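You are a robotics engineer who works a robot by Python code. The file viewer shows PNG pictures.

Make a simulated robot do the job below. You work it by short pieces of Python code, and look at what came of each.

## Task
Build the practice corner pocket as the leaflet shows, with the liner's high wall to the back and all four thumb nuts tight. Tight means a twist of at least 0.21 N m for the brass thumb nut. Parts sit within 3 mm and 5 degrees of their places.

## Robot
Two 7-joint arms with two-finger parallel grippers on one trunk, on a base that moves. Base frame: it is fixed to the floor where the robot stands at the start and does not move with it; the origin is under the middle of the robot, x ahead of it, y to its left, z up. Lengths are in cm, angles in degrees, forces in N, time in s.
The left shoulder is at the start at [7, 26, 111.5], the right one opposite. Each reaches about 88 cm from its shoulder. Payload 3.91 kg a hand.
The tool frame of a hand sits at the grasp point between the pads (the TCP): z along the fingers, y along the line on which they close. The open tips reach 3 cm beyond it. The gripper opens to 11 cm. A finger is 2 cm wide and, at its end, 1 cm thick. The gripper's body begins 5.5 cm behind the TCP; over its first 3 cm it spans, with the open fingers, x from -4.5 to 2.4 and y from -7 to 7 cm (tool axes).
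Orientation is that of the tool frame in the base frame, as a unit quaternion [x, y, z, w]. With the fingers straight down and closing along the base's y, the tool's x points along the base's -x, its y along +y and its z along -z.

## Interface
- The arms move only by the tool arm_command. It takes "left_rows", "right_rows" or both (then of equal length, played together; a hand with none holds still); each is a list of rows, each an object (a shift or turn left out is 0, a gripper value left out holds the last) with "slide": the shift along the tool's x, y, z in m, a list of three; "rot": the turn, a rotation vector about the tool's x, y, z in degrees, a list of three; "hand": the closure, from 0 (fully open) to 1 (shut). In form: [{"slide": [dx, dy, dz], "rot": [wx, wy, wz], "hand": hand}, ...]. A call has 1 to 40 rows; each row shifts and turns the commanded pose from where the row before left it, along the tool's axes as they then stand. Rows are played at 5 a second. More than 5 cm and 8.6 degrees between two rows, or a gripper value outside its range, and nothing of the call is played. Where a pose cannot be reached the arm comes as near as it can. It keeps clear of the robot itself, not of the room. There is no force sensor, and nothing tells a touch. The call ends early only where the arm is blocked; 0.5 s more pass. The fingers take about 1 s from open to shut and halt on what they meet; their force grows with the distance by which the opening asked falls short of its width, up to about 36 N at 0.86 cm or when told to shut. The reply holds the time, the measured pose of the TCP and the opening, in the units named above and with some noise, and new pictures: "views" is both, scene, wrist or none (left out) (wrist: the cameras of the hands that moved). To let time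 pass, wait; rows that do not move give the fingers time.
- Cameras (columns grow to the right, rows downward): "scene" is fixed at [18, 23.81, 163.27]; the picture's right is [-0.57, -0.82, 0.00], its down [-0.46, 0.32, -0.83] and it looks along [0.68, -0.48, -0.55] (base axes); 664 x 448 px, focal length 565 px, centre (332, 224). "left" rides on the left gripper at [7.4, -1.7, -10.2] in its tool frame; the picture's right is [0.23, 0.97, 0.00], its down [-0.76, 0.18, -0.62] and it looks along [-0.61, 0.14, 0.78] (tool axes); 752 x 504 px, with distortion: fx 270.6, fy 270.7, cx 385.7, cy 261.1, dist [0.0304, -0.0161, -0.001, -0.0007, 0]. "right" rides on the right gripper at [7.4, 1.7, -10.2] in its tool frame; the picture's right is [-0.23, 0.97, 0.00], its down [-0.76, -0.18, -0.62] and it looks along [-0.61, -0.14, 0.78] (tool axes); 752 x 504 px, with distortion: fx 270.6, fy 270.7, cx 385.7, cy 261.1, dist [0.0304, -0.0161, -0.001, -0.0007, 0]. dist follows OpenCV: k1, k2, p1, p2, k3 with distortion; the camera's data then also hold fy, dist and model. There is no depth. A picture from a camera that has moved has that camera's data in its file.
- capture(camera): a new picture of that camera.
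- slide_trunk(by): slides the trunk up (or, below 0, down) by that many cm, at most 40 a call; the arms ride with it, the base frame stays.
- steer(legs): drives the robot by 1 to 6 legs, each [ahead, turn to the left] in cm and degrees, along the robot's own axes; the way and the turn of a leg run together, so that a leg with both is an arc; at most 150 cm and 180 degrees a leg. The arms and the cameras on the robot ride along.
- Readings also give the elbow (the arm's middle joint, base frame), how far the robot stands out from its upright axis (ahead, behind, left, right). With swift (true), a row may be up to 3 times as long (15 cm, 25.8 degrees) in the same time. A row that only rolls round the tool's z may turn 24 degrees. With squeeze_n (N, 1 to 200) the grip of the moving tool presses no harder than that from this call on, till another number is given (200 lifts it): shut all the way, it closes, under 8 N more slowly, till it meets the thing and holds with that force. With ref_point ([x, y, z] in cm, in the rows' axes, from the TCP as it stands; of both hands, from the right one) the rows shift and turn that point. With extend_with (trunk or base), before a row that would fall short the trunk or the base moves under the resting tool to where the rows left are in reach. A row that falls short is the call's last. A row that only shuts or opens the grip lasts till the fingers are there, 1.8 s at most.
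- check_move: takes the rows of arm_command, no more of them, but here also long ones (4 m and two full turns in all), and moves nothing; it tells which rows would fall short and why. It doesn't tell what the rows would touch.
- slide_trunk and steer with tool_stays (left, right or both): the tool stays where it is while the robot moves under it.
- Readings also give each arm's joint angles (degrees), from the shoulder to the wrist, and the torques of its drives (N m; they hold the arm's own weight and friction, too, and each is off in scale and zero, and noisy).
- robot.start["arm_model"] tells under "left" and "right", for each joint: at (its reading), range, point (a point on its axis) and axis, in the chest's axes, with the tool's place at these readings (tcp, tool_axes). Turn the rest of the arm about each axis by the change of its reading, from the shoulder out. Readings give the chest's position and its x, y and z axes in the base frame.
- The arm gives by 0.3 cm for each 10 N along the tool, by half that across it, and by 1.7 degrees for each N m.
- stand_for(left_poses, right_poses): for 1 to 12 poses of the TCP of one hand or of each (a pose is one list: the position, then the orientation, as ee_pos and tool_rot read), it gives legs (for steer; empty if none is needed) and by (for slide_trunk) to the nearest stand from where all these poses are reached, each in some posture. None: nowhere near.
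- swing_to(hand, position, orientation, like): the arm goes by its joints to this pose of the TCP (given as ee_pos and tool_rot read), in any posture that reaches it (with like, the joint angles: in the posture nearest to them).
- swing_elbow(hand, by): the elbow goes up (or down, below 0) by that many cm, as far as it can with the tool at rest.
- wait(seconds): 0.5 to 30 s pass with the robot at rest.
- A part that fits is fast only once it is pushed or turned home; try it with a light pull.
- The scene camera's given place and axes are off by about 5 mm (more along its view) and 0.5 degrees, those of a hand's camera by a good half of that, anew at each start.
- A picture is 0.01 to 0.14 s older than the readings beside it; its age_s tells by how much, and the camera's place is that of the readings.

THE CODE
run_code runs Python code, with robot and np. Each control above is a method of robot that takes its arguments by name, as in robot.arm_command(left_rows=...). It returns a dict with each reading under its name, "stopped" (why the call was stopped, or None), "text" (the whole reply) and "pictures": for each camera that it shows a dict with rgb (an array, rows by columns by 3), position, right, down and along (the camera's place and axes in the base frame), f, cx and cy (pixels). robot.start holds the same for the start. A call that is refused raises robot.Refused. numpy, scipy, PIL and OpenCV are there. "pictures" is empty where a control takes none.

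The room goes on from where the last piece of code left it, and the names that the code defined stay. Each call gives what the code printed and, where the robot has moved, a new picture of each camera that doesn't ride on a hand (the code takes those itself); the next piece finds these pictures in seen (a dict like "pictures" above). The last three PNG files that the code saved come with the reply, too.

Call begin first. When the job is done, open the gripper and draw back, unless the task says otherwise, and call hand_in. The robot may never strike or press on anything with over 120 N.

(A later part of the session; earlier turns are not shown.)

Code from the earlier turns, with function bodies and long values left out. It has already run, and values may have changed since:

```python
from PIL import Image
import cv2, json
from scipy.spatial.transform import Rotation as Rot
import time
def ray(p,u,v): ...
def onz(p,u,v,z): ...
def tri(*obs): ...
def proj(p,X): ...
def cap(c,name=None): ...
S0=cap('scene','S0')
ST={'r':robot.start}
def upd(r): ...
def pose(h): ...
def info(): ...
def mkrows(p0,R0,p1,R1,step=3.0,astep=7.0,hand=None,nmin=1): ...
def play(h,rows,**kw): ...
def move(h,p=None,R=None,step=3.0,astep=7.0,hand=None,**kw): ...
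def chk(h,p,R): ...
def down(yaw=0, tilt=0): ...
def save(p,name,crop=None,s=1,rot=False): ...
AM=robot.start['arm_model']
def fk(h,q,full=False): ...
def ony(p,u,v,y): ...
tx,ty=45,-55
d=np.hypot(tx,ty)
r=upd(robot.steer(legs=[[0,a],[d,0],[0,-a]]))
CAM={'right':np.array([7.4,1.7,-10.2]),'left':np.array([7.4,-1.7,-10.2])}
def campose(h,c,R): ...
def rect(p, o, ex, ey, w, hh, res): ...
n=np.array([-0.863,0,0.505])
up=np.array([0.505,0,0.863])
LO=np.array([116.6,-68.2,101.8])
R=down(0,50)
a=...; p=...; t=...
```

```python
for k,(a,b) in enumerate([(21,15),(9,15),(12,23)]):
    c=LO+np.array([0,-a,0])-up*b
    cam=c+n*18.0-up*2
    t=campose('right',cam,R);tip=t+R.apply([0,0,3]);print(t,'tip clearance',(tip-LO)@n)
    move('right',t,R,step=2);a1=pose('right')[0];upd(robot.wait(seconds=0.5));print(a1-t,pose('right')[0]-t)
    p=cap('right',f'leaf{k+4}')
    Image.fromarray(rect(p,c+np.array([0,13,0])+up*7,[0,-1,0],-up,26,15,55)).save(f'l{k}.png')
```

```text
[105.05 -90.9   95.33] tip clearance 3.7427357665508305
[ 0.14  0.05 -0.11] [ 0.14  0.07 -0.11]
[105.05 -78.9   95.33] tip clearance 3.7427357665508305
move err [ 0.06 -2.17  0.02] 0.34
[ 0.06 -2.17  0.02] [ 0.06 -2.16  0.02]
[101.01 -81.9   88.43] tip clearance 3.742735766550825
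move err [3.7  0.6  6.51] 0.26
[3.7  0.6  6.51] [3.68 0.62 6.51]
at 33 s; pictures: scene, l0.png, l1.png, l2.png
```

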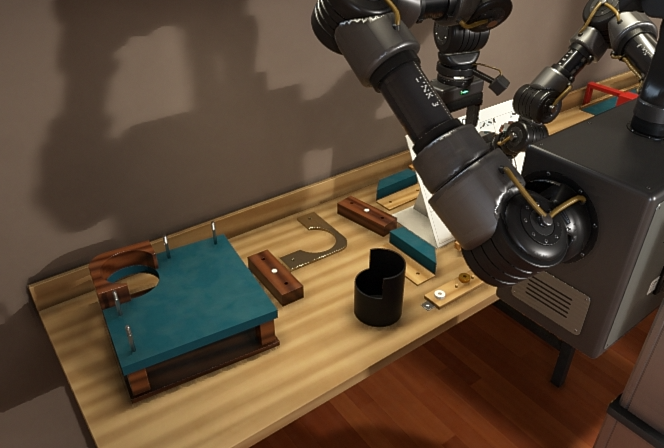

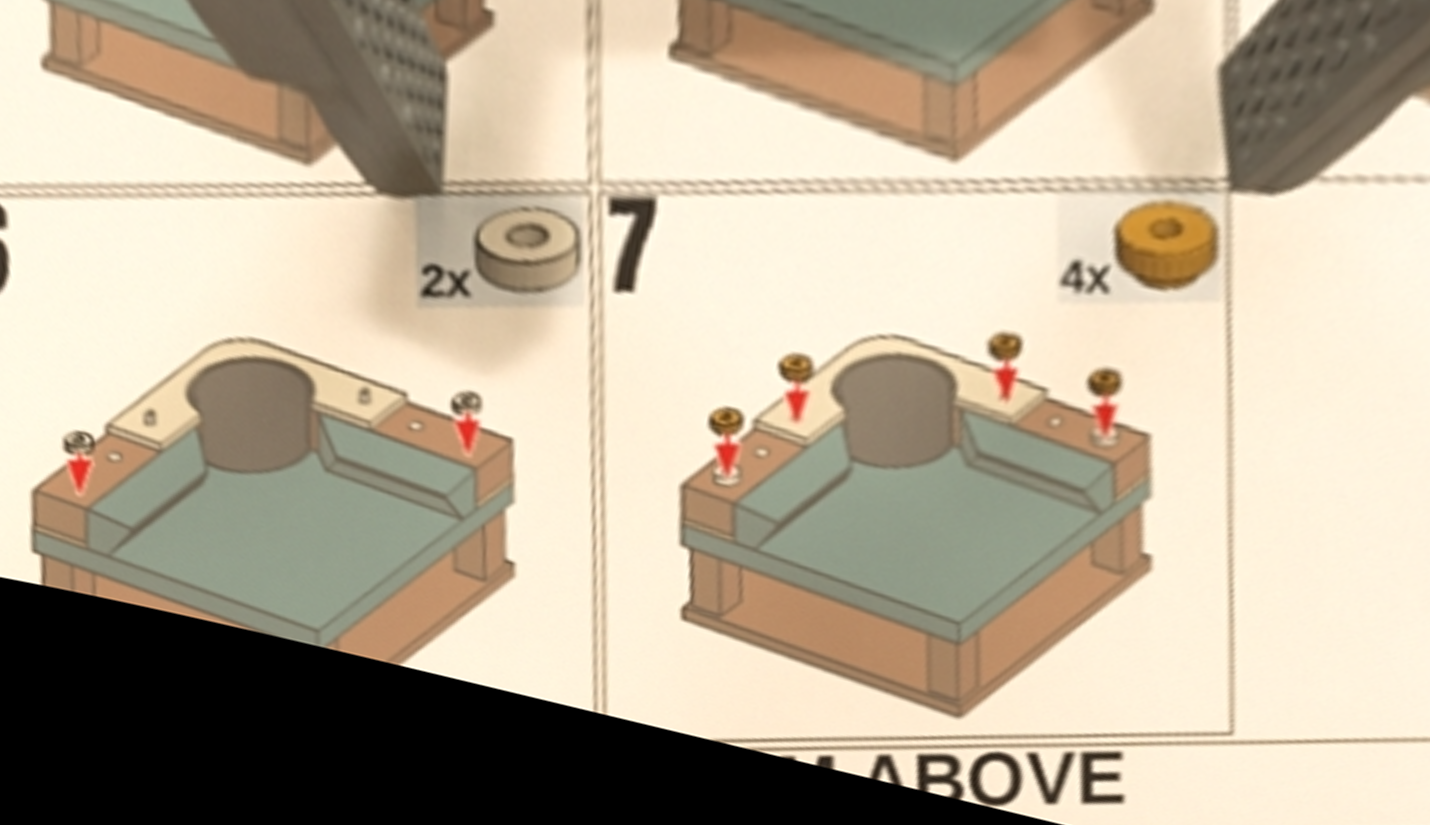

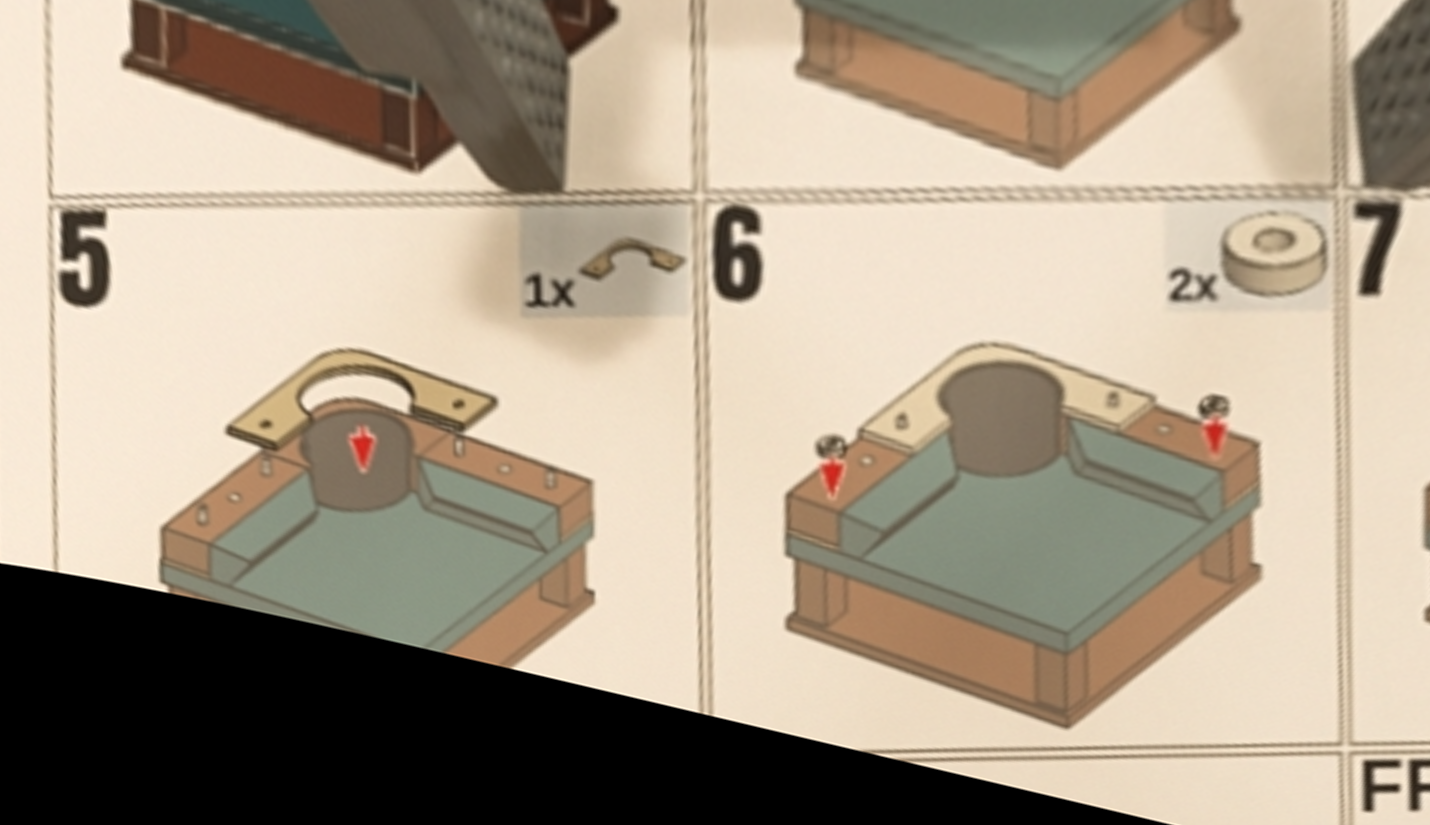

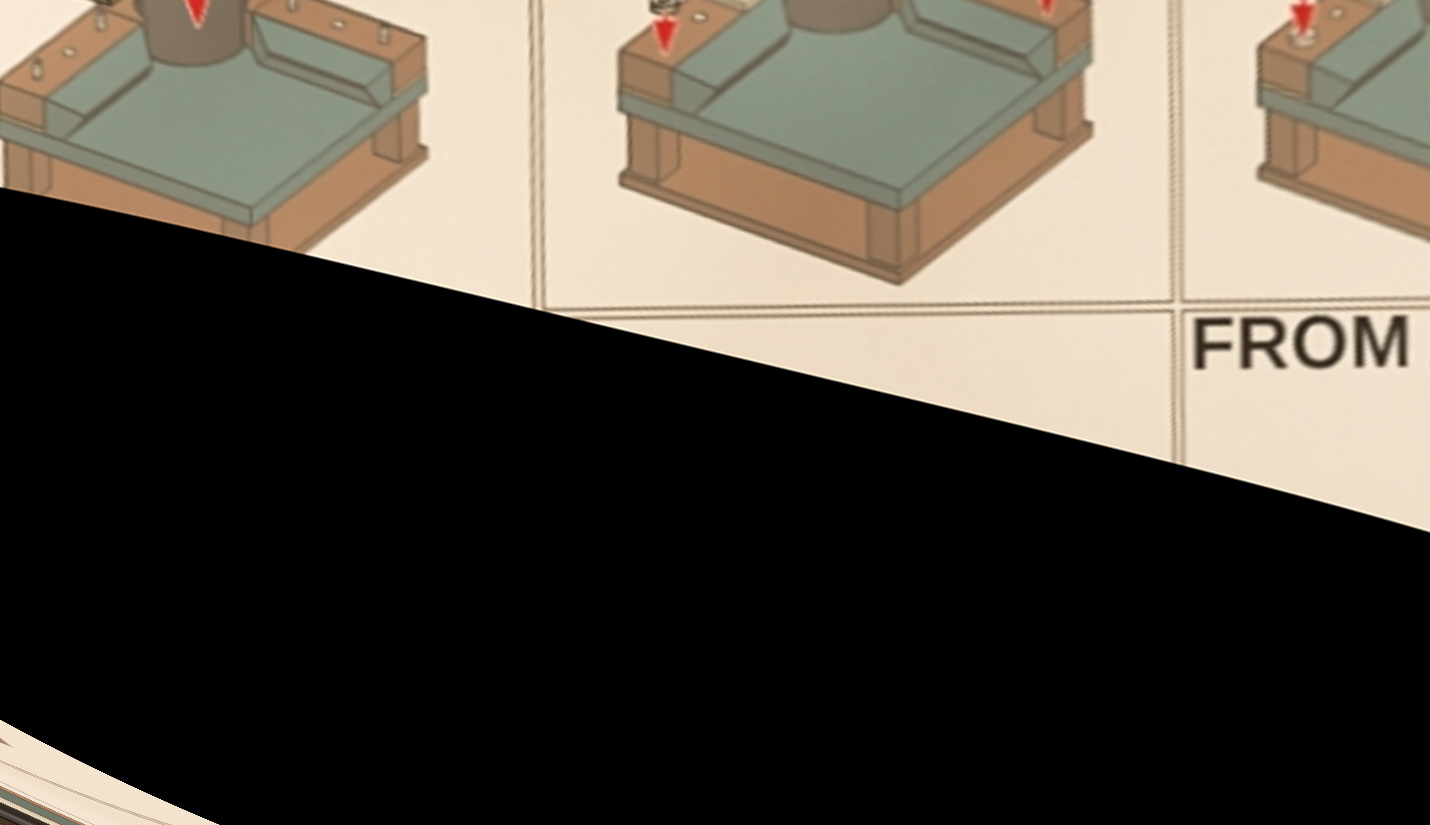

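```python
print(robot.check_move(right_rows=mkrows(*pose('right'),t,R))['text'])
r=move('right',[98,-88,108],down(0,30));print(r['text'])
```

```text
right hand would fall short: row 1, 2, 3 (row 1: joint 1, 2 at its end (1 is at the shoulder); short by 2.1 cm and 0.0 degrees; another posture of the arm reaches the last pose; with extend_with the robot looks for a place from which the rows are in reach)
t: 35.0
left_ee_pos: [85.28, -49.89, 118.14]
left_tool_rot: [-0.021, 1.0, 0.0, 0.0]
left_opening: 11.0
left_joint angles: [126.9, 7.6, -87.5, 112.6, -81.1, 36.4, -161.2]
left_joint torques: [17.37, 3.53, 6.28, -3.21, 0.01, -0.03, -0.08]
left_elbow: [82.92, -25.2, 144.33]
right_ee_pos: [97.87, -88.23, 108.04]
right_tool_rot: [-0.004, 0.966, 0.002, 0.258]
right_opening: 11.01
right_joint angles: [-34.6, 134.5, 31.1, 131.4, -48.7, -10.5, 164.4]
right_joint torques: [12.85, 8.13, 5.62, -2.66, 0.54, -0.35, 0.22]
right_elbow: [73.95, -105.78, 142.87]
right joints allow a turn about the tool's z of: [0.0, -330.0]
trunk travel left (down, up): [-72.6, 21.4]
robot x, y, heading: [47.17, -54.84, 2.3]
stands out: [52.1, 28.4, 34.2, 59.9]
chest position: [46.9, -54.61, 121.55]
chest axes: [[0.9992, 0.0411, 0.0002], [-0.0411, 0.9992, 0.0001], [-0.0002, -0.0001, 1.0]]
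at 35 s; pictures: scene
```

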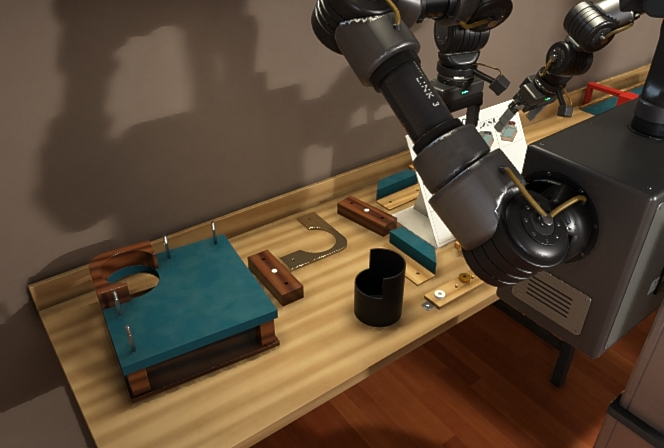

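```python
from scipy.optimize import least_squares
def _rod(a,th):
    K=np.array([[0,-a[2],a[1]],[a[2],0,-a[0]],[-a[1],a[0],0]]);return np.eye(3)+np.sin(th)*K+(1-np.cos(th))*K@K
MOD={h:dict(ax=np.array(AM[h]['axis'])/np.linalg.norm(AM[h]['axis'],axis=1)[:,None],pt=np.array(AM[h]['point']),at=np.array(AM[h]['at']),rg=np.array(AM[h]['range']),tcp=np.array(AM[h]['tcp']),T=Rot.from_matrix(np.array(AM[h]['tool_axes']).T).as_matrix()) for h in ['left','right']}
def fk(h,q):
    m=MOD[h];R=np.eye(3);t=np.zeros(3);pts=[];axs=[]
    for i in range(7):
        a=m['ax'][i];c=m['pt'][i];pts.append(R@c+t);axs.append(R@a)
        Ri=_rod(a,np.radians(q[i]-m['at'][i]));t=t+R@(c-Ri@c);R=R@Ri
    return R@m['tcp']+t,R@m['T'],np.array(pts),np.array(axs)
def chest():
    r=ST['r'];return np.array(r['chest position']),np.array(r['chest axes']).T
def mkchest(x,y,z,hd): return np.array([x,y,z],float),Rot.from_euler('z',hd,degrees=True).as_matrix()
def ik(h,p,R,q0,ch=None,it=60):
    c,C=ch or chest();pt=C.T@(np.array(p)-c);Rt=C.T@R.as_matrix();rg=MOD[h]['rg'];q=np.array(q0,float)
    mid=rg.mean(1);hw=(rg[:,1]-rg[:,0])/2
    for k in range(it):
        x,T,pts,axs=fk(h,q)
        e=np.r_[(pt-x)/30,Rot.from_matrix(Rt@T.T).as_rotvec()]
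        J=np.r_[np.cross(axs,x-pts).T/30,axs.T]
        Ji=J.T@np.linalg.inv(J@J.T+2e-3*np.eye(6))
        s=(q-mid)/hw;g=-np.sign(s)*np.abs(s)**5*0.5*(k<it-12)
        dq=Ji@e+(np.eye(7)-Ji@J)@g
        dq*=min(1,0.4/np.abs(dq).max()) if np.abs(dq).max()>0 else 1
        q=np.clip(q+np.degrees(dq),rg[:,0],rg[:,1])
    x,T,pts,axs=fk(h,q)
    err=np.linalg.norm(pt-x)+np.degrees(Rot.from_matrix(Rt@T.T).magnitude())/5
    marg=np.minimum(q-rg[:,0],rg[:,1]-q).min()
    return q,err,marg,C@pts[3]+c
def iks(h,p,R,ch=None,n=12,show=True):
    rg=MOD[h]['rg'];out=[];rs=np.random.RandomState(0)
    for k in range(n):
        q,e,m,el=ik(h,p,R,rg[:,0]+rs.rand(7)*(rg[:,1]-rg[:,0]),ch)
        if e<0.2 and not any(np.abs(q-o[0]).max()<15 for o in out): out.append((q,m,el))
    out.sort(key=lambda o:-o[1])
    if show:
        for q,m,el in out[:4]: print('   ',q.round(0),'marg',round(m),'elbow',el.round(0))
    return out
ch=mkchest(66,-52,118,0)
for nm,p_ in [('pocket',[122,8,92]),('stud4',[101,11,93]),('stud1',[125,-15,93]),('liner',[90,-39,84]),('nut',[85,-78,80]),('nut0',[85,-55,80]),('railB',[121,-60,80])]:
    print(nm);iks('left',p_,down(0),ch)
```

```text
pocket
    [ 101.   50. -119.   50.  -79.   19.   90.] marg 5 elbow [ 99.   1. 122.]
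    [-63. 137.  16.  65. -44.  39. 116.] marg 3 elbow [100.  -1. 128.]
    [114.  24. 145.  67.  32.  42. 166.] marg 2 elbow [105.  -9. 129.]
stud4
    [-17. 115. -14. 103. -54.  16. 109.] marg 30 elbow [ 80.   9. 132.]
    [118.  22. 115. 104.  49.  18. 144.] marg 28 elbow [103.  -9. 133.]
stud1
    [ 105.   38. -116.   80.  -75.   14.  131.] marg 9 elbow [104.  -5. 125.]
liner
nut
nut0
railB
    [  39.  -23.  -32.   63.   14. -107.   25.] marg 0 elbow [ 96. -42.  93.]
at 35 s; pictures: none, as the robot has not moved
```

```python
t0=time.time()
for z in [125,138]:
  ch=mkchest(66,-48,z,0);print('Z',z)
  for nm,p_ in [('pocket',[122,8,92]),('stud4',[101,11,93]),('stud1',[125,-15,93]),('liner',[90,-39,84]),('nut',[85,-78,80]),('nut0',[85,-55,80]),('railB',[121,-60,80])]:
    print(nm);iks('left',p_,down(0),ch,n=16)
print(time.time()-t0)
```

```text
Z 125
pocket
    [  91.   51. -110.   58.  -74.   11.   98.] marg 10 elbow [ 99.   6. 124.]
    [  88.   12.  103.   55.   79.    5. -158.] marg 5 elbow [109. -11. 123.]
    [106.  20. 145.  70.  35.  32. 171.] marg 1 elbow [107.  -8. 132.]
stud4
    [-33. 110.  -2. 107. -51.   6. 115.] marg 33 elbow [ 82.  14. 134.]
    [106.  19. 119. 107.  53.   5. 146.] marg 26 elbow [107.  -7. 133.]
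stud1
    [  94.   35. -110.   78.  -73.    7.  134.] marg 11 elbow [106.  -3. 126.]
    [  95.  -19.  112.   79.   71.    8. -151.] marg 4 elbow [110. -32. 127.]
liner
    [  82.   -6. -125.  136.  -71.  -30. -131.] marg 8 elbow [110. -28. 118.]
nut
nut0
railB
Z 138
pocket
    [ 40.  26.  28.  44. -55. -90.  18.] marg 25 elbow [ 96.  -4. 114.]
    [ 42.  18.  17.  45.  53. -91. -78.] marg 24 elbow [ 99.  -9. 114.]
    [ 70.  42. -96.  35. -67.   7.  85.] marg 17 elbow [101.   1. 127.]
    [  59.   16.   49.   25.   74.  -55. -112.] marg 10 elbow [105.  -9. 122.]
stud4
    [ 44.  78. -74.  92. -61.  -9. 100.] marg 23 elbow [ 81.  15. 131.]
    [ 86.  21. 129.  93.  53.  -5. 157.] marg 15 elbow [107.  -6. 134.]
    [  11.   12.   49.   97.   -2. -113.  -49.] marg 2 elbow [ 82. -12. 103.]
stud1
    [ 74.  31. -97.  62. -70.  -5. 121.] marg 14 elbow [106.  -5. 128.]
    [  31.    3.   12.   74.  -15. -105.    2.] marg 10 elbow [ 95. -20. 107.]
    [  31.    6.   -3.   73.   27. -106.  -26.] marg 9 elbow [ 95. -18. 107.]
    [  74.  -16.   98.   61.   71.   -7. -135.] marg 7 elbow [109. -30. 127.]
liner
    [ -11.   10.  -43.  115.   -2. -100.   46.] marg 15 elbow [ 68. -17. 101.]
    [  -5.   15.  -56.  115.   22. -100.   36.] marg 15 elbow [ 71. -15. 101.]
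    [  61.    4. -126.  113.  -66.  -41. -161.] marg 11 elbow [105. -22. 118.]
nut
nut0
    [  1.  -1. -71.  92.   5. -93.  67.] marg 22 elbow [ 74. -26. 100.]
    [ -0.  -2. -65.  91. -19. -93.  83.] marg 21 elbow [ 74. -26. 100.]
    [  49.  -19. -123.   85.  -69.  -36. -162.] marg 4 elbow [ 98. -37. 114.]
railB
10.407159328460693
at 35 s; pictures: none, as the robot has not moved
```

```python
upd(robot.slide_trunk(by=17));info()
print('L');oL=iks('left',[98,-25,112],down(0,0),n=30)
print('R');oR=iks('right',[92,-72,112],down(0,0),n=30)
```

```text
left [ 85.39 -49.93 135.05] [-0.021, 1.0, 0.0, 0.0] open 11.0 q [126.8, 7.5, -87.4, 112.5, -81.3, 36.4, -161.3] elb [82.87, -25.41, 161.27]
right [ 97.98 -88.14 125.09] [-0.004, 0.966, 0.002, 0.258] open 11.01 q [-34.5, 134.6, 31.3, 131.5, -48.9, -10.4, 164.6] elb [73.92, -105.76, 159.79]
t 37.7 base [47.17, -54.84, 2.3] chest [47.07, -54.75, 138.42] out [52.2, 28.4, 34.1, 59.8] stopped None
L
    [ 104.   36. -113.  103.  -73.    8.  154.] marg 11 elbow [ 84.  -7. 145.]
R
at 38 s; pictures: scene
```

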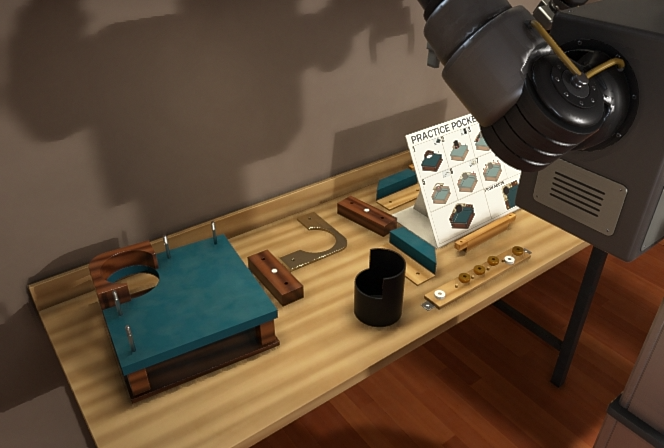

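```python
def fkv(h,Q):
    m=MOD[h];N=len(Q);R=np.tile(np.eye(3),(N,1,1));t=np.zeros((N,3));pts=np.zeros((N,7,3));axs=np.zeros((N,7,3))
    for i in range(7):
        a=m['ax'][i];c=m['pt'][i];pts[:,i]=R@c+t;axs[:,i]=R@a
        K=np.array([[0,-a[2],a[1]],[a[2],0,-a[0]],[-a[1],a[0],0]]);th=np.radians(Q[:,i]-m['at'][i])[:,None,None]
        Ri=np.eye(3)+np.sin(th)*K+(1-np.cos(th))*(K@K)
        t=t+np.einsum('nij,nj->ni',R,c-Ri@c);R=R@Ri
    return R@m['tcp']+t,R@m['T'],pts,axs
def ikv(h,p,R,Q,ch=None,it=50):
    c,C=ch or chest();pt=C.T@(np.array(p)-c);Rt=C.T@R.as_matrix();rg=MOD[h]['rg'];Q=np.array(Q,float)
    for k in range(it):
        x,T,pts,axs=fkv(h,Q)
        e=np.c_[(pt-x)/30,Rot.from_matrix(Rt@T.transpose(0,2,1)).as_rotvec()]
        J=np.concatenate([np.cross(axs,x[:,None]-pts)/30,axs],2).transpose(0,2,1)
        lo=np.radians(Q-rg[:,0]);hi=np.radians(rg[:,1]-Q)
        w=np.clip(np.minimum(lo,hi)/0.15,0.05,1)
        Jw=J*w[:,None,:]
        Ji=Jw.transpose(0,2,1)@np.linalg.inv(Jw@J.transpose(0,2,1)+1e-3*np.eye(6))
        g=(np.exp(-lo/0.25)-np.exp(-hi/0.25))*0.4*(k<it-10)
        dq=np.einsum('nij,nj->ni',Ji,e-np.einsum('nij,nj->ni',J,g))+g
        dq/=np.maximum(1,np.abs(dq).max(1)/0.35)[:,None]
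        Q=np.clip(Q+np.degrees(dq),rg[:,0],rg[:,1])
    x,T,pts,axs=fkv(h,Q)
    err=np.linalg.norm(pt-x,axis=1)+np.degrees(Rot.from_matrix(Rt@T.transpose(0,2,1)).magnitude())/5
    return Q,err,np.minimum(Q-rg[:,0],rg[:,1]-Q).min(1),pts[:,3]@C.T+c
def iks(h,p,R,ch=None,n=150,show=3):
    rg=MOD[h]['rg'];rs=np.random.RandomState(0)
    Q,e,m,el=ikv(h,p,R,rg[:,0]+(0.1+0.8*rs.rand(n,7))*(rg[:,1]-rg[:,0]),ch)
    out=[]
    for i in np.argsort(-m):
        if e[i]<0.2 and not any(np.abs(Q[i]-o[0]).max()<30 for o in out): out.append((Q[i],m[i],el[i]))
    for q,mm,l in out[:show]: print('   ',q.round(0),'marg',round(mm),'elbow',l.round(0))
    return out
t0=time.time()
for z in [112,100]:
  print('L');oL=iks('left',[98,-25,z],down(0,0))
  print('R');oR=iks('right',[92,-72,z],down(0,0))
print(time.time()-t0)
```

```text
L
    [ 108.   34. -121.  104.  -67.   10.  156.] marg 16 elbow [ 84.  -8. 147.]
    [ 121.  -20.  147.  107.   40.   16. -172.] marg 0 elbow [ 86. -38. 155.]
R
    [ 124.   14. -145.  123.  -37.    7. -172.] marg 0 elbow [ 88. -87. 157.]
L
    [  90.   34. -117.   96.  -63.   -2.  149.] marg 21 elbow [ 85.  -8. 137.]
    [ 104.  -19.  147.   99.   37.    6. -169.] marg 0 elbow [ 89. -37. 145.]
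R
1.0224511623382568
at 38 s; pictures: none, as the robot has not moved
```

```python
def margmap(h,dz,seed,xs,ys):
    rg0=MOD[h]['rg'].copy();MOD[h]['rg']=rg0.copy();MOD[h]['rg'][6]=[-999,999]
    ch=mkchest(-7,-26,0,0)
    try:
        print('dz',dz,'   y:',' '.join(f'{y:8d}' for y in ys))
        for x in xs:
            s=''
            for y in ys:
                Q,e,m,el=ikv(h,[x,y,dz],down(0),np.array(seed),ch,it=40)
                m=np.where(e<0.2,m,-1)
                s+=' '+'/'.join('  ' if v<0 else f'{min(v,99):2.0f}' for v in m)
            print(f'x {x:3d}      ',s)
    finally: MOD[h]['rg']=rg0
seeds=[[85,35,-110,85,-65,0,140],[-25,115,0,100,-50,10,110],[20,15,0,75,0,-95,0]]
for dz in [-20,-32,-44,-56]:
    margmap('left',dz,seeds,[10,20,30,40,50,57,63],[-40,-30,-20,-10,0,10,20,30,40])
```

```text
dz -20    y:      -40      -30      -20      -10        0       10       20       30       40
x  10          /  /     /  /     /  /     /  /     /  /     /  /     /  /    6/ 6/   19/19/  
x  20          /  /    8/  /    0/  /     /  /     /  /     /  /     / 0/   16/16/   25/25/  
x  30         1/  /   14/  /   16/  /    6/  /    3/ 3/    6/ 6/    0/16/     /24/     /25/  
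x  40         0/  /   15/  /   26/  /   23/  /   19/ 1/   14/ 8/    8/15/    6/18/    0/18/  
x  50          /  /    9/  /   23/  /   21/  /   19/  /   15/ 3/   11/ 6/    8/ 7/     / 5/  
x  57          /  /     /  /   16/  /   19/  /   17/  /   14/  /   11/  /     /  /     /  /  
x  63          /  /     /  /     /  / 2  2/  /    6/  /     /  /     /  / 1   /  /     /  /  
dz -32    y:      -40      -30      -20      -10        0       10       20       30       40
x  10          /  /     /  /     /  /     /  /     /  /     /  /     /  /   12/12/   32/31/  
x  20          /  /    5/  /    5/  /     /  /     /  /     /  /    5/ 6/   12/21/   17/37/  
x  30         0/  /   12/  /   21/  /   12/  /    9/  /   12/ 7/   11/17/    8/26/    8/27/  
x  40          /  /   14/  /   24/  /   23/  /   21/  /   18/ 3/   16/ 8/   14/ 9/   13/ 6/  
x  50          /  /    9/  /   22/  /   22/  /   21/  /   19/  /   18/  /   16/  /    1/  /10
x  57          /  /     /  / 2 16/  / 2 20/  /   20/  /   19/  /   17/  / 2   /  /11   /  /  
x  63          /  /     /  /     /  / 8  3/  / 9  9/  / 7  3/  / 9   /  /16   /  /     /  /  
dz -44    y:      -40      -30      -20      -10        0       10       20       30       40
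x  10          /  /     /  /    0/  /     /  / 1   /  /    0/  / 1 11/11/   25/24/   43/42/  
x  20          /  / 1  7/  /   18/  /   11/  /    7/  / 0 11/  /   20/  /   33/28/   35/35/ 1
x  30         0/  / 3 12/  /   22/  /   22/  /   22/  /   23/  /   24/  /   26/  /   28/  / 6
x  40          /  /   13/  / 5 23/  / 1 24/  /   24/  /   24/  /   25/  / 1 25/  / 6 26/  /14
x  50          /  /    4/  / 3 22/  /10 24/  / 6 24/  / 5 24/  / 7 24/  /10 25/  /17   /  /20
x  57          /  /     /  /    9/  /10 22/  /16 23/  /14 24/  /16 17/  /21   /  / 9   /  /  
x  63          /  /     /  /     /  /     /  /16   /  /24   /  /23   /  /     /  /     /  /  
dz -56    y:      -40      -30      -20      -10        0       10       20       30       40
x  10         0/  /13  7/  /18 12/  /19 16/  /23 21/  /20 23/  /16 31/31/12 43/43/18 47/52/20
x  20         3/  / 8 12/  /18 19/  /18 22/  /19 28/  /20 32/  /19 39/  /18 49/  /18 48/34/22
x  30         3/  / 3 14/  /14 23/  /18 25/  /17 29/  /17 33/  /17 38/  /18 41/  /21 43/  /28
x  40          /  /   10/  / 8 24/  /16 27/  /20 29/  /19 32/  /20 34/  /22 36/  /27 18/  /32
x  50          /  /     /  /   12/  /13 27/  /18 29/  /24 31/  /28 32/  /33   /  /12   /  /  
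x  57          /  /     /  /     /  /     /  /17   /  /24   /  /20   /  /     /  /     /  /  
x  63          /  /     /  /     /  /     /  /     /  /     /  /     /  /     /  /     /  /
at 38 s; pictures: none, as the robot has not moved
```

```python
def swing(h,p,R,like=None):
    kw=dict(hand=h,position=[float(x) for x in p],orientation=R.as_quat().tolist())
    if like is not None: kw['like']=[float(x) for x in like]
    r=upd(robot.swing_to(**kw))
    if r['stopped']: print('STOPPED',r['stopped'])
    return r
oR=iks('right',[94,-72,118],down(-40,0));oL=iks('left',[96,-28,115],down(30,0))
oL=iks('left',[96,-28,115],down(-30,0));oR=iks('right',[94,-72,118],down(40,0))
```

```text
[ 120.   25. -122.  119.  -61.   15. -137.] marg 23 elbow [ 87. -93. 155.]
    [ 118.   29. -130.  111.  -58.   14. -165.] marg 7 elbow [ 83. -11. 153.]
    [ 115.   31. -124.  111.  -63.   13.  134.] marg 21 elbow [ 84. -10. 151.]
    [ 119.   25. -121.  119.  -62.   15.  143.] marg 22 elbow [ 87. -93. 154.]
at 38 s; pictures: none, as the robot has not moved
```

```python
swing('left',[96,-28,120],down(-30,0),[115,31,-124,111,-63,13,134]);info()
swing('right',[94,-76,120],down(-40,0),[120,25,-122,119,-61,15,-137]);info()
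```

```text
left [ 95.99 -28.04 119.93] [0.256, 0.967, -0.001, 0.002] open 11.0 q [119.5, 31.6, -121.0, 110.8, -67.5, 18.0, 133.9] elb [82.23, -9.77, 153.64]
right [ 97.99 -88.14 125.12] [-0.003, 0.966, 0.002, 0.258] open 11.01 q [-34.7, 134.5, 31.2, 131.4, -48.8, -10.6, 164.5] elb [73.93, -105.56, 160.26]
t 43.7 base [47.17, -54.84, 2.3] chest [46.91, -54.73, 138.62] out [55.2, 28.4, 51.3, 59.8] stopped None
left [ 95.97 -28.02 119.94] [0.257, 0.966, -0.001, 0.001] open 11.0 q [119.6, 31.6, -120.9, 110.8, -67.6, 18.1, 133.8] elb [81.97, -9.59, 153.64]
right [ 94.16 -75.99 119.94] [0.342, 0.94, 0.002, -0.002] open 11.01 q [121.9, 31.4, -121.4, 120.1, -64.7, 16.8, -142.7] elb [84.98, -96.64, 154.93]
t 50.0 base [47.17, -54.84, 2.2] chest [46.91, -54.72, 138.57] out [55.2, 28.4, 51.3, 51.2] stopped None
at 50 s; pictures: scene
```

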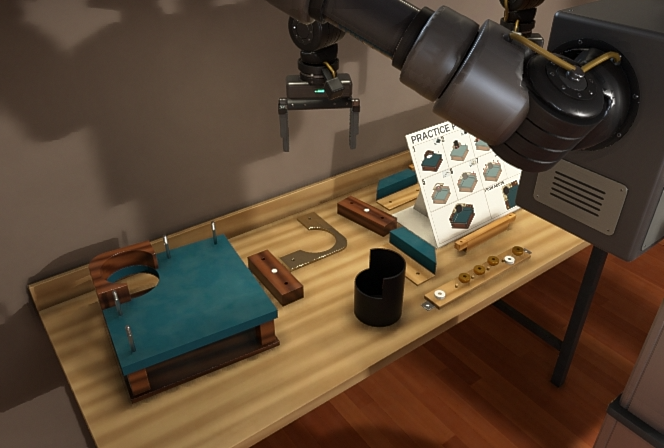

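```python
upd(robot.steer(legs=[[19,0]]));info()
def top(p,x0,x1,y0,y1,z,res,name=None,grid=5):
    # picture up = +x, picture left = +y
    im=rect(p,[x1,y1,z],[0,-1,0],[-1,0,0],y1-y0,x1-x0,res).copy()
    if grid:
        for x in np.arange(np.ceil(x0/grid)*grid,x1,grid):
            v=int((x1-x)*res);cv2.line(im,(0,v),(12,v),(0,255,255),1);cv2.putText(im,f'{x:g}',(14,v+4),0,0.4,(0,255,255),1)
        for y in np.arange(np.ceil(y0/grid)*grid,y1,grid):
            u=int((y1-y)*res);cv2.line(im,(u,0),(u,12),(0,255,255),1);cv2.putText(im,f'{y:g}',(u-10,24),0,0.4,(0,255,255),1)
    if name: Image.fromarray(im).save(name)
    return im
move('left',[117,-30,110],down(-20,0));move('right',[118,-74,115],down(-20,0))
a=cap('left','Ls1');b=cap('right','Rs1')
save(a,'a.png',s=2,rot=True);save(b,'b.png',s=2,rot=True)
```

```text
left [114.59 -27.28 119.75] [0.258, 0.966, 0.0, 0.0] open 11.0 q [119.5, 31.6, -121.0, 110.8, -67.6, 18.1, 133.8] elb [100.61, -8.68, 153.71]
right [112.62 -75.25 119.88] [0.343, 0.939, -0.001, -0.002] open 11.01 q [121.9, 31.2, -121.4, 120.2, -64.9, 16.6, -142.4] elb [103.46, -95.81, 154.73]
t 52.1 base [65.18, -54.52, 2.3] chest [65.46, -53.98, 138.49] out [55.5, 28.4, 51.3, 51.1] stopped None
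move err [-0.23 -0.24  0.31] 0.43
at 55 s; pictures: scene, a.png, b.png
```

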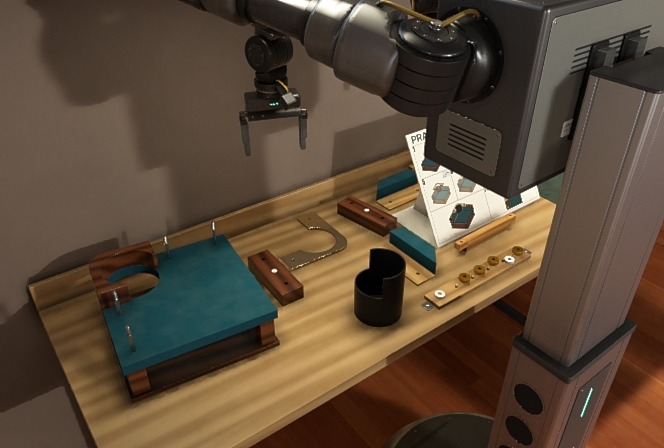

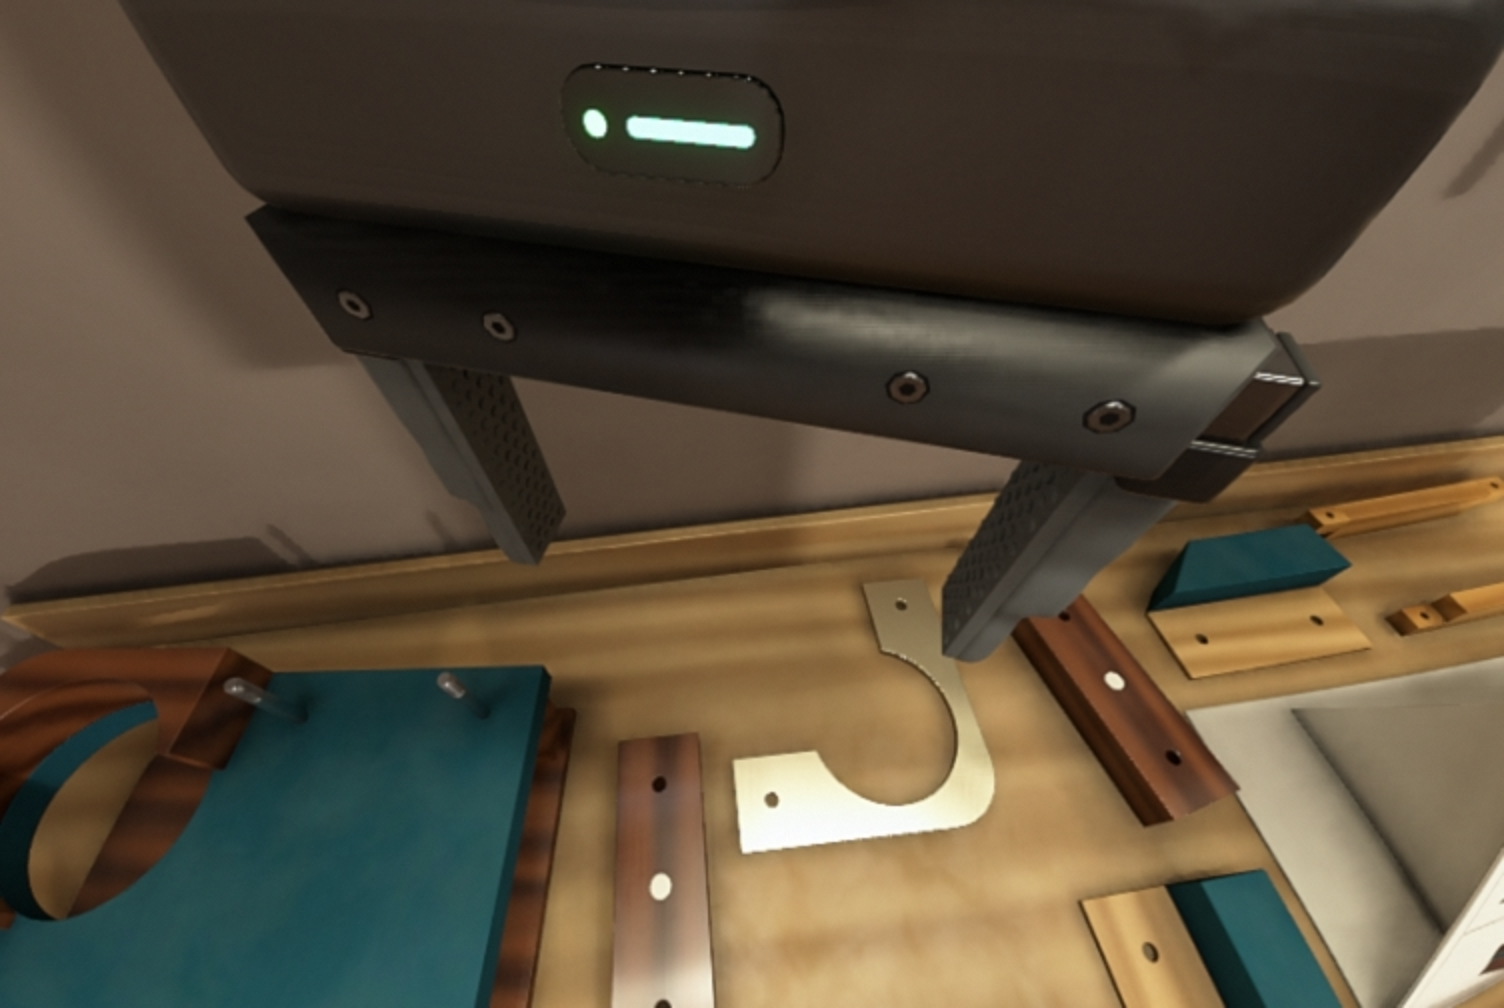

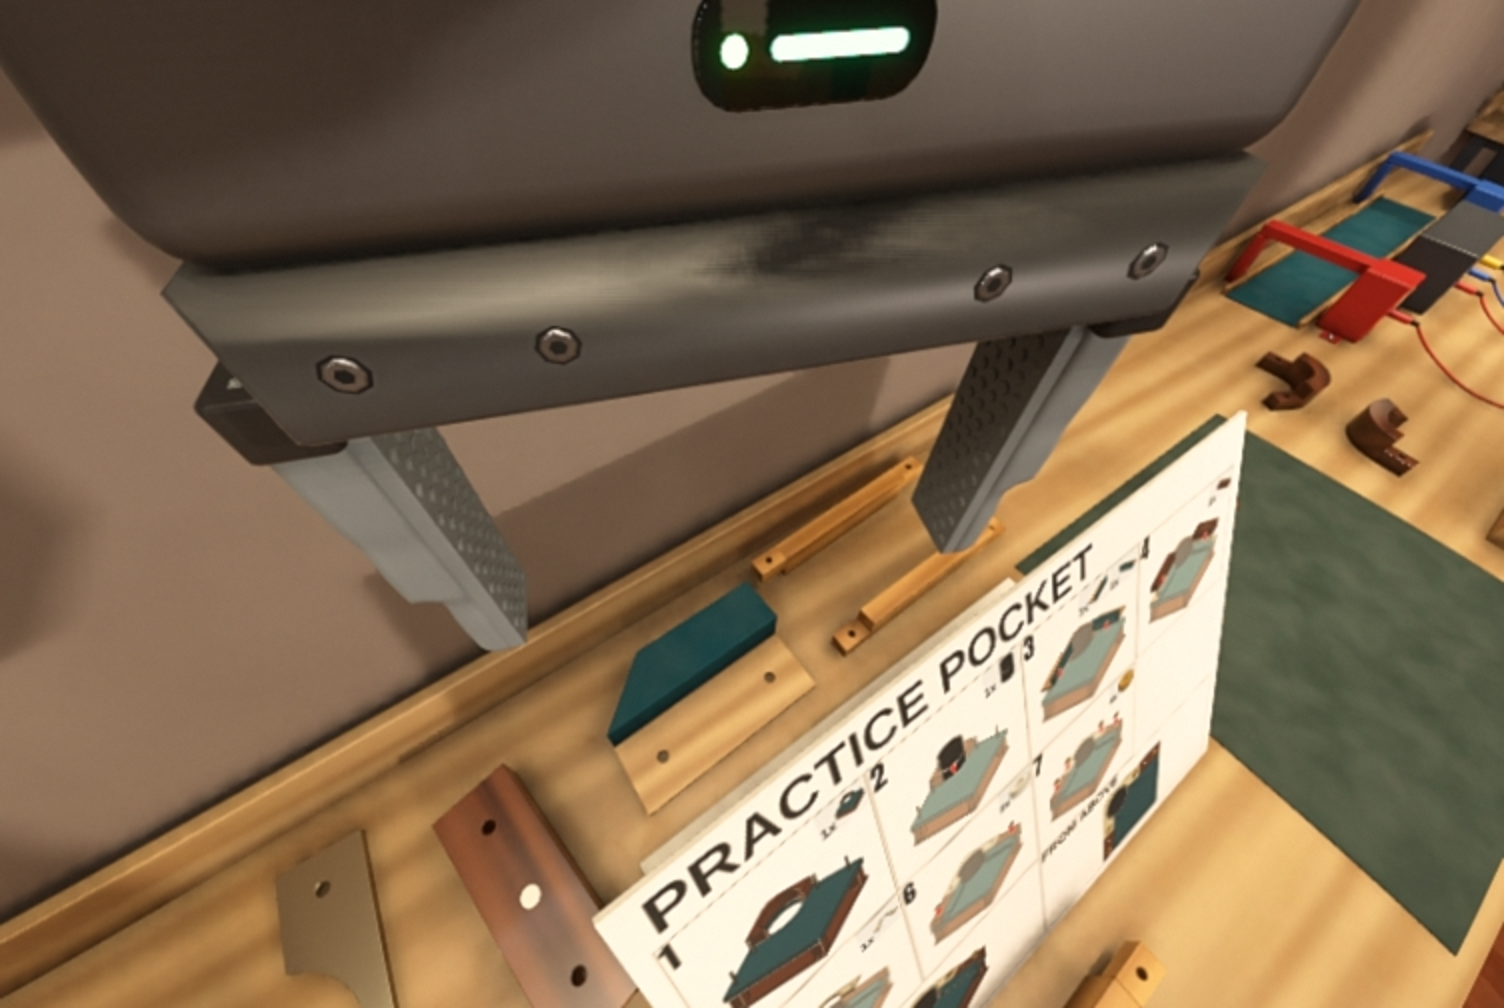

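```python
def move(h,p=None,R=None,step=3.0,astep=7.0,hand=None,quiet=False,**kw):
    p0,R0=pose(h)
    p=p0 if p is None else np.array(p,float);R=R0 if R is None else R
    r=play(h,mkrows(p0,R0,p,R,step,astep,hand),**kw)
    p1,R1=pose(h)
    e=np.linalg.norm(p1-p);ea=np.degrees((R1.inv()*R).magnitude())
    if (e>0.6 or ea>1.5) and not quiet: print('move err',p1-p,round(ea,2),[l for l in r['text'].split('\n') if 'short' in l or 'block' in l])
    return r
def shot(h,name=None,w=0.5):
    if w: upd(robot.wait(seconds=w))
    p=cap(h,name);p['tool']=pose(h);p['q']=ST['r'][h+'_joint angles'];p['hand']=h;p['open']=ST['r'][h+'_opening']
    return p
CALV=[]
views=[([113,-30,98],0,0),([116,-36,104],-45,-10),([112,-33,96],-90,0),([112,-36,103],-135,10),([110,-33,98],-180,0),([111,-30,104],-225,-10),([114,-28,100],-270,0),([114,-30,105],-310,10)]
for k,(p_,yaw,tl) in enumerate(views):
    move('left',p_,down(yaw,tl))
    CALV.append(shot('left'));print(k,CALV[-1]['tool'][0],CALV[-1]['q'])
def sheet(ps,name,cols=3,s=0.6):
    ims=[cv2.resize(p['rgb'][::-1,::-1] if isinstance(p,dict) else p,None,fx=s,fy=s,interpolation=cv2.INTER_AREA if s<1 else cv2.INTER_CUBIC) for p in ps]
    while len(ims)%cols: ims.append(np.zeros_like(ims[0]))
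    Image.fromarray(np.vstack([np.hstack(ims[i:i+cols]) for i in range(0,len(ims),cols)])).save(name)
sheet(CALV,'a.png')
```

```text
0 [112.73 -29.82  97.84] [87.4, 28.1, -117.0, 101.2, -62.9, -7.7, 159.6]
1 [116.21 -35.72 103.84] [95.7, 12.0, -120.1, 88.5, -69.8, 11.2, 118.0]
2 [111.95 -33.36  96.21] [89.5, 21.0, -125.2, 101.2, -55.5, -7.0, 76.2]
3 [111.97 -35.74 102.99] [96.9, 21.9, -125.1, 102.5, -51.6, 8.2, 31.2]
4 [110.04 -32.87  98.14] [92.0, 23.1, -124.3, 108.1, -57.2, -7.8, -10.4]
5 [110.82 -30.08 103.82] [98.0, 34.8, -122.9, 117.5, -53.0, -11.8, -59.6]
6 [114.21 -28.13 100.03] [95.0, 28.0, -125.1, 101.6, -57.1, -1.9, -110.7]
7 [113.92 -29.93 104.91] [101.0, 22.1, -124.7, 110.2, -65.1, -8.1, -136.9]
at 73 s; pictures: scene, a.png
```

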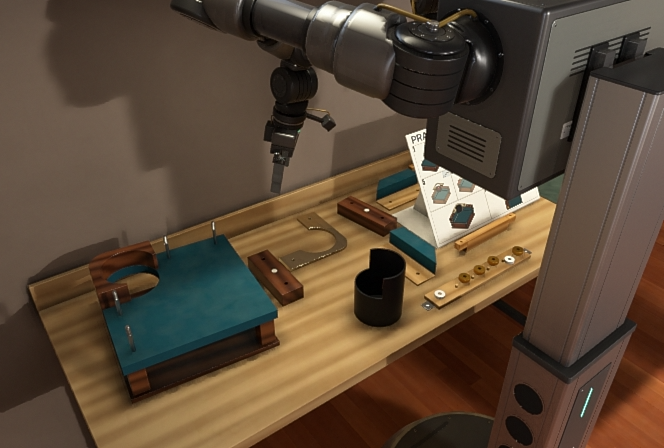

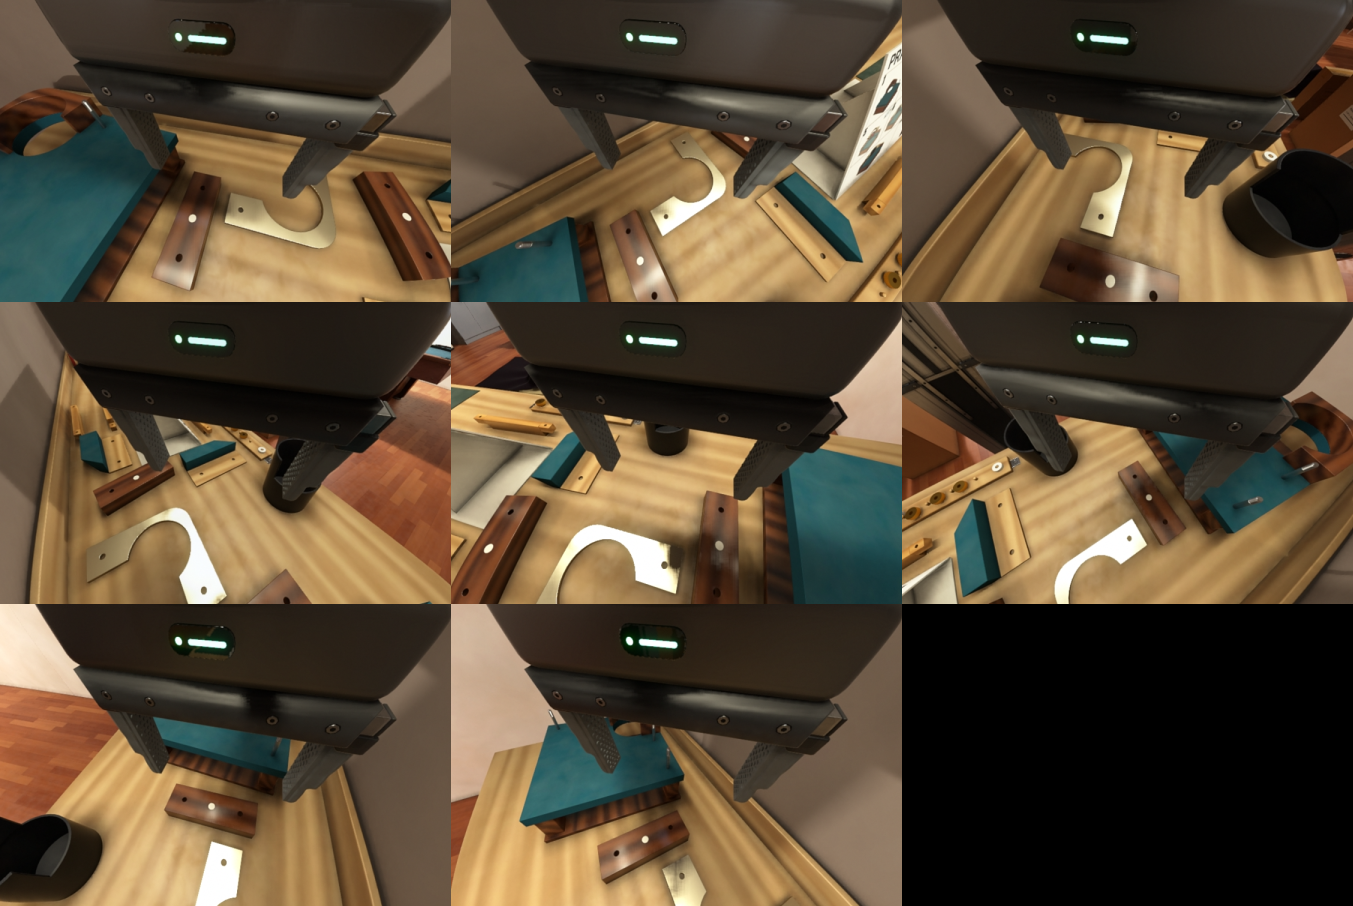

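```python
from scipy import ndimage as ndi
def sp(p,u,v,k=0,cols=3,s=0.6):
    u=(u-(k%cols)*round(752*s))/s;v=(v-(k//cols)*round(504*s))/s
    return (p,751-u,503-v)
V=CALV
F={}
F['dotA']=tri(sp(V[0],192,218),sp(V[1],640,261,1),sp(V[4],719,546,4),sp(V[6],211,806,6))[0]
F['hA1']=tri(sp(V[0],203,189),sp(V[1],628,233,1),sp(V[4],718,587,4),sp(V[6],241,810,6))[0]
F['hA2']=tri(sp(V[0],179,257),sp(V[1],654,295,1),sp(V[4],718,514,4),sp(V[6],184,802,6))[0]
F['dotB']=tri(sp(V[0],406,216),sp(V[3],135,477,3),sp(V[4],488,548,4))[0]
F['hB1']=tri(sp(V[0],382,186),sp(V[3],109,490,3))[0]
F['hB2']=tri(sp(V[0],439,256),sp(V[3],158,466,3))[0]
F['hP1']=tri(sp(V[0],241,209),sp(V[3],203,590,3),sp(V[4],664,565,4))[0]
F['hP2']=tri(sp(V[1],684,142,1),sp(V[3],102,556,3))[0]
F['hC1']=tri(sp(V[1],774,206,1),sp(V[5],1014,552,5))[0]
F['hC2']=tri(sp(V[1],827,257,1),sp(V[5],1004,507,5))[0]
for k,v in F.items(): print(k,v)
def findcirc(p,X,r,pol,sr=0.8,res=40,ret=False,ex=(0,-1,0),ey=(-1,0,0)):
    # pol +1: inside brighter. returns centre (3D on the plane), radius, score
    ex=np.array(ex,float);ey=np.array(ey,float)
    w=sr+r*1.6;im=rect(p,np.array(X)-w*ex-w*ey,ex,ey,2*w,2*w,res)
    g=np.log(im.astype(float).mean(2)+15);g=ndi.gaussian_filter(g,1.0)
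    gy,gx=np.gradient(g);th=np.linspace(0,2*np.pi,48,endpoint=False);cs,sn=np.cos(th),np.sin(th)
    def sc(cu,cv_,rr):
        u=cu[...,None]+rr*res*cs;v=cv_[...,None]+rr*res*sn
        d=-(ndi.map_coordinates(gx,[v,u],order=1)*cs+ndi.map_coordinates(gy,[v,u],order=1)*sn)*pol
        return (np.sign(d)*np.sqrt(np.abs(d))).mean(-1)
    c0=w*res-.5;a=np.arange(-sr*res,sr*res+1,1.5);U,W=np.meshgrid(c0+a,c0+a)
    s=sc(U,W,r);i=np.unravel_index(s.argmax(),s.shape)
    from scipy.optimize import minimize
    o=minimize(lambda x:-sc(np.array([x[0]]),np.array([x[1]]),x[2]/res)[0],[U[i],W[i],r*res],method='Nelder-Mead',options=dict(xatol=.02,fatol=1e-6,initial_simplex=np.array([U[i],W[i],r*res])+np.r_[np.zeros((1,3)),np.eye(3)]))
    cu,cv_,rr=o.x;C=np.array(X)+(cu-c0)/res*ex+(cv_-c0)/res*ey
    if ret:
        im=im.copy();cv2.circle(im,(int(cu*16),int(cv_*16)),int(rr*16),(0,255,0),1,cv2.LINE_AA,4)
        return C,rr/res,-o.fun,im
    return C,rr/res,-o.fun
def inimg(p,X,m=8):
    u,v=proj(p,X);return m<u<752-m and m<v<300 and (np.array(X)-p['position'])@p['along']>0
OBS=[];tiles=[]
for k,X in F.items():
    row=[]
    for i,p in enumerate(V):
        if inimg(p,X):
            C,rr,s,im=findcirc(p,X,0.55 if 'dot' in k else 0.38,1 if 'dot' in k else -1,sr=0.7,ret=True)
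            OBS.append((k,i,proj(p,C),s,rr));im=cv2.resize(im,(110,110));cv2.putText(im,f'{s:.2f} {rr:.2f}',(2,12),0,0.4,(0,255,255),1)
        else: im=np.zeros((110,110,3),np.uint8)
        row.append(im)
    tiles.append(np.hstack(row))
Image.fromarray(np.vstack(tiles)).save('a.png')
```

```text
dotA [111.57 -25.11  78.66]
hA1 [116.76 -25.32  79.81]
hA2 [105.92 -24.84  76.9 ]
dotB [120.02 -59.72  79.13]
hB1 [125.89 -59.25  78.24]
hB2 [114.25 -60.34  80.31]
hP1 [115.76 -32.97  76.39]
hP2 [129.92 -48.08  73.81]
hC1 [103.09 -59.28  67.35]
hC2 [ 87.19 -62.61  62.43]
Traceback (most recent call last):
  File "code22", line 45, in <module>
    C,rr,s,im=findcirc(p,X,0.55 if 'dot' in k else 0.38,1 if 'dot' in k else -1,sr=0.7,ret=True)
              ~~~~~~~~^^^^^^^^^^^^^^^^^^^^^^^^^^^^^^^^^^^^^^^^^^^^^^^^^^^^^^^^^^^^^^^^^^^^^^^^^^
  File "code22", line 35, in findcirc
    im=im.copy();cv2.circle(im,(int(cu*16),int(cv_*16)),int(rr*16),(0,255,0),1,cv2.LINE_AA,4)
                 ~~~~~~~~~~^^^^^^^^^^^^^^^^^^^^^^^^^^^^^^^^^^^^^^^^^^^^^^^^^^^^^^^^^^^^^^^^^^
cv2.error: OpenCV(4.12.0) /io/opencv/modules/imgproc/src/drawing.cpp:1912: error: (-215:Assertion failed) radius >= 0 && thickness <= MAX_THICKNESS && 0 <= shift && shift <= XY_SHIFT in function 'circle'
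at 73 s; pictures: none, as the robot has not moved
```

```python
from scipy.optimize import minimize
def findcirc(p,X,r,pol,sr=0.8,res=40,ret=False,ex=(0,-1,0),ey=(-1,0,0),arc=None,rtol=0.3):
    ex=np.array(ex,float);ey=np.array(ey,float)
    w=sr+r*(1+rtol)+0.25;im=rect(p,np.array(X)-w*ex-w*ey,ex,ey,2*w,2*w,res)
    g=np.log(im.astype(float).mean(2)+15);g=ndi.gaussian_filter(g,1.0)
    gy,gx=np.gradient(g);th=np.linspace(0,2*np.pi,64,endpoint=False) if arc is None else np.radians(arc);cs,sn=np.cos(th),np.sin(th)
    def sc(cu,cv_,rr):
        u=cu[...,None]+rr*res*cs;v=cv_[...,None]+rr*res*sn
        d=-(ndi.map_coordinates(gx,[v,u],order=1)*cs+ndi.map_coordinates(gy,[v,u],order=1)*sn)
        d=d*pol if pol else np.abs(d)
        return (np.sign(d)*np.sqrt(np.abs(d))).mean(-1)
    c0=w*res-.5;a=np.arange(-sr*res,sr*res+1,1.5);U,W=np.meshgrid(c0+a,c0+a)
    s=sc(U,W,r);i=np.unravel_index(s.argmax(),s.shape);cl=lambda x:np.clip(x/res,r*(1-rtol),r*(1+rtol))
    o=minimize(lambda x:-sc(np.array([x[0]]),np.array([x[1]]),cl(x[2]))[0],[U[i],W[i],r*res],method='Nelder-Mead',options=dict(xatol=.02,fatol=1e-6,initial_simplex=np.array([U[i],W[i],r*res])+np.r_[np.zeros((1,3)),np.eye(3)]))
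    cu,cv_,rr=o.x;rr=cl(rr);C=np.array(X)+(cu-c0)/res*ex+(cv_-c0)/res*ey
    if ret:
        im=im.copy();cv2.circle(im,(int(cu*16),int(cv_*16)),int(rr*res*16),(0,255,0),1,cv2.LINE_AA,4)
        return C,rr,-o.fun,im
    return C,rr,-o.fun
for k,a,z in [('hA1',sp(V[0],203,189),78.7),('hA2',sp(V[0],179,257),78.7),('hB1',sp(V[0],382,186),78.7),('hB2',sp(V[0],439,256),78.7),('hP2',sp(V[1],684,142,1),76),('hC1',sp(V[1],774,206,1),76),('hC2',sp(V[1],827,257,1),76)]:
    F[k]=onz(*a,z);print(k,F[k])
def collect(V,F,sr,rad=None):
    OBS=[];tiles=[]
    for k,X in F.items():
        row=[]
        for i,p in enumerate(V):
            if inimg(p,X):
                C,rr,s,im=findcirc(p,X,0.55 if 'dot' in k else 0.38,1 if 'dot' in k else -1,sr=sr,ret=True)
                OBS.append((k,i,proj(p,C),s,rr));im=cv2.resize(im,(110,110));cv2.putText(im,f'{s:.2f} {rr:.2f}',(2,12),0,0.4,(0,255,255),1)
            else: im=np.zeros((110,110,3),np.uint8)
            row.append(im)
        tiles.append(np.hstack(row))
    Image.fromarray(np.vstack(tiles)).save('a.png');return OBS
OBS=collect(V,F,1.0)
```

```text
hA1 [117.02 -25.71  78.7 ]
hA2 [106.12 -25.31  78.7 ]
hB1 [125.43 -58.47  78.7 ]
hB2 [114.84 -63.28  78.7 ]
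hP2 [128.92 -47.29  76.  ]
hC1 [104.49 -54.71  76.  ]
hC2 [ 92.75 -55.88  76.  ]
at 73 s; pictures: a.png
```

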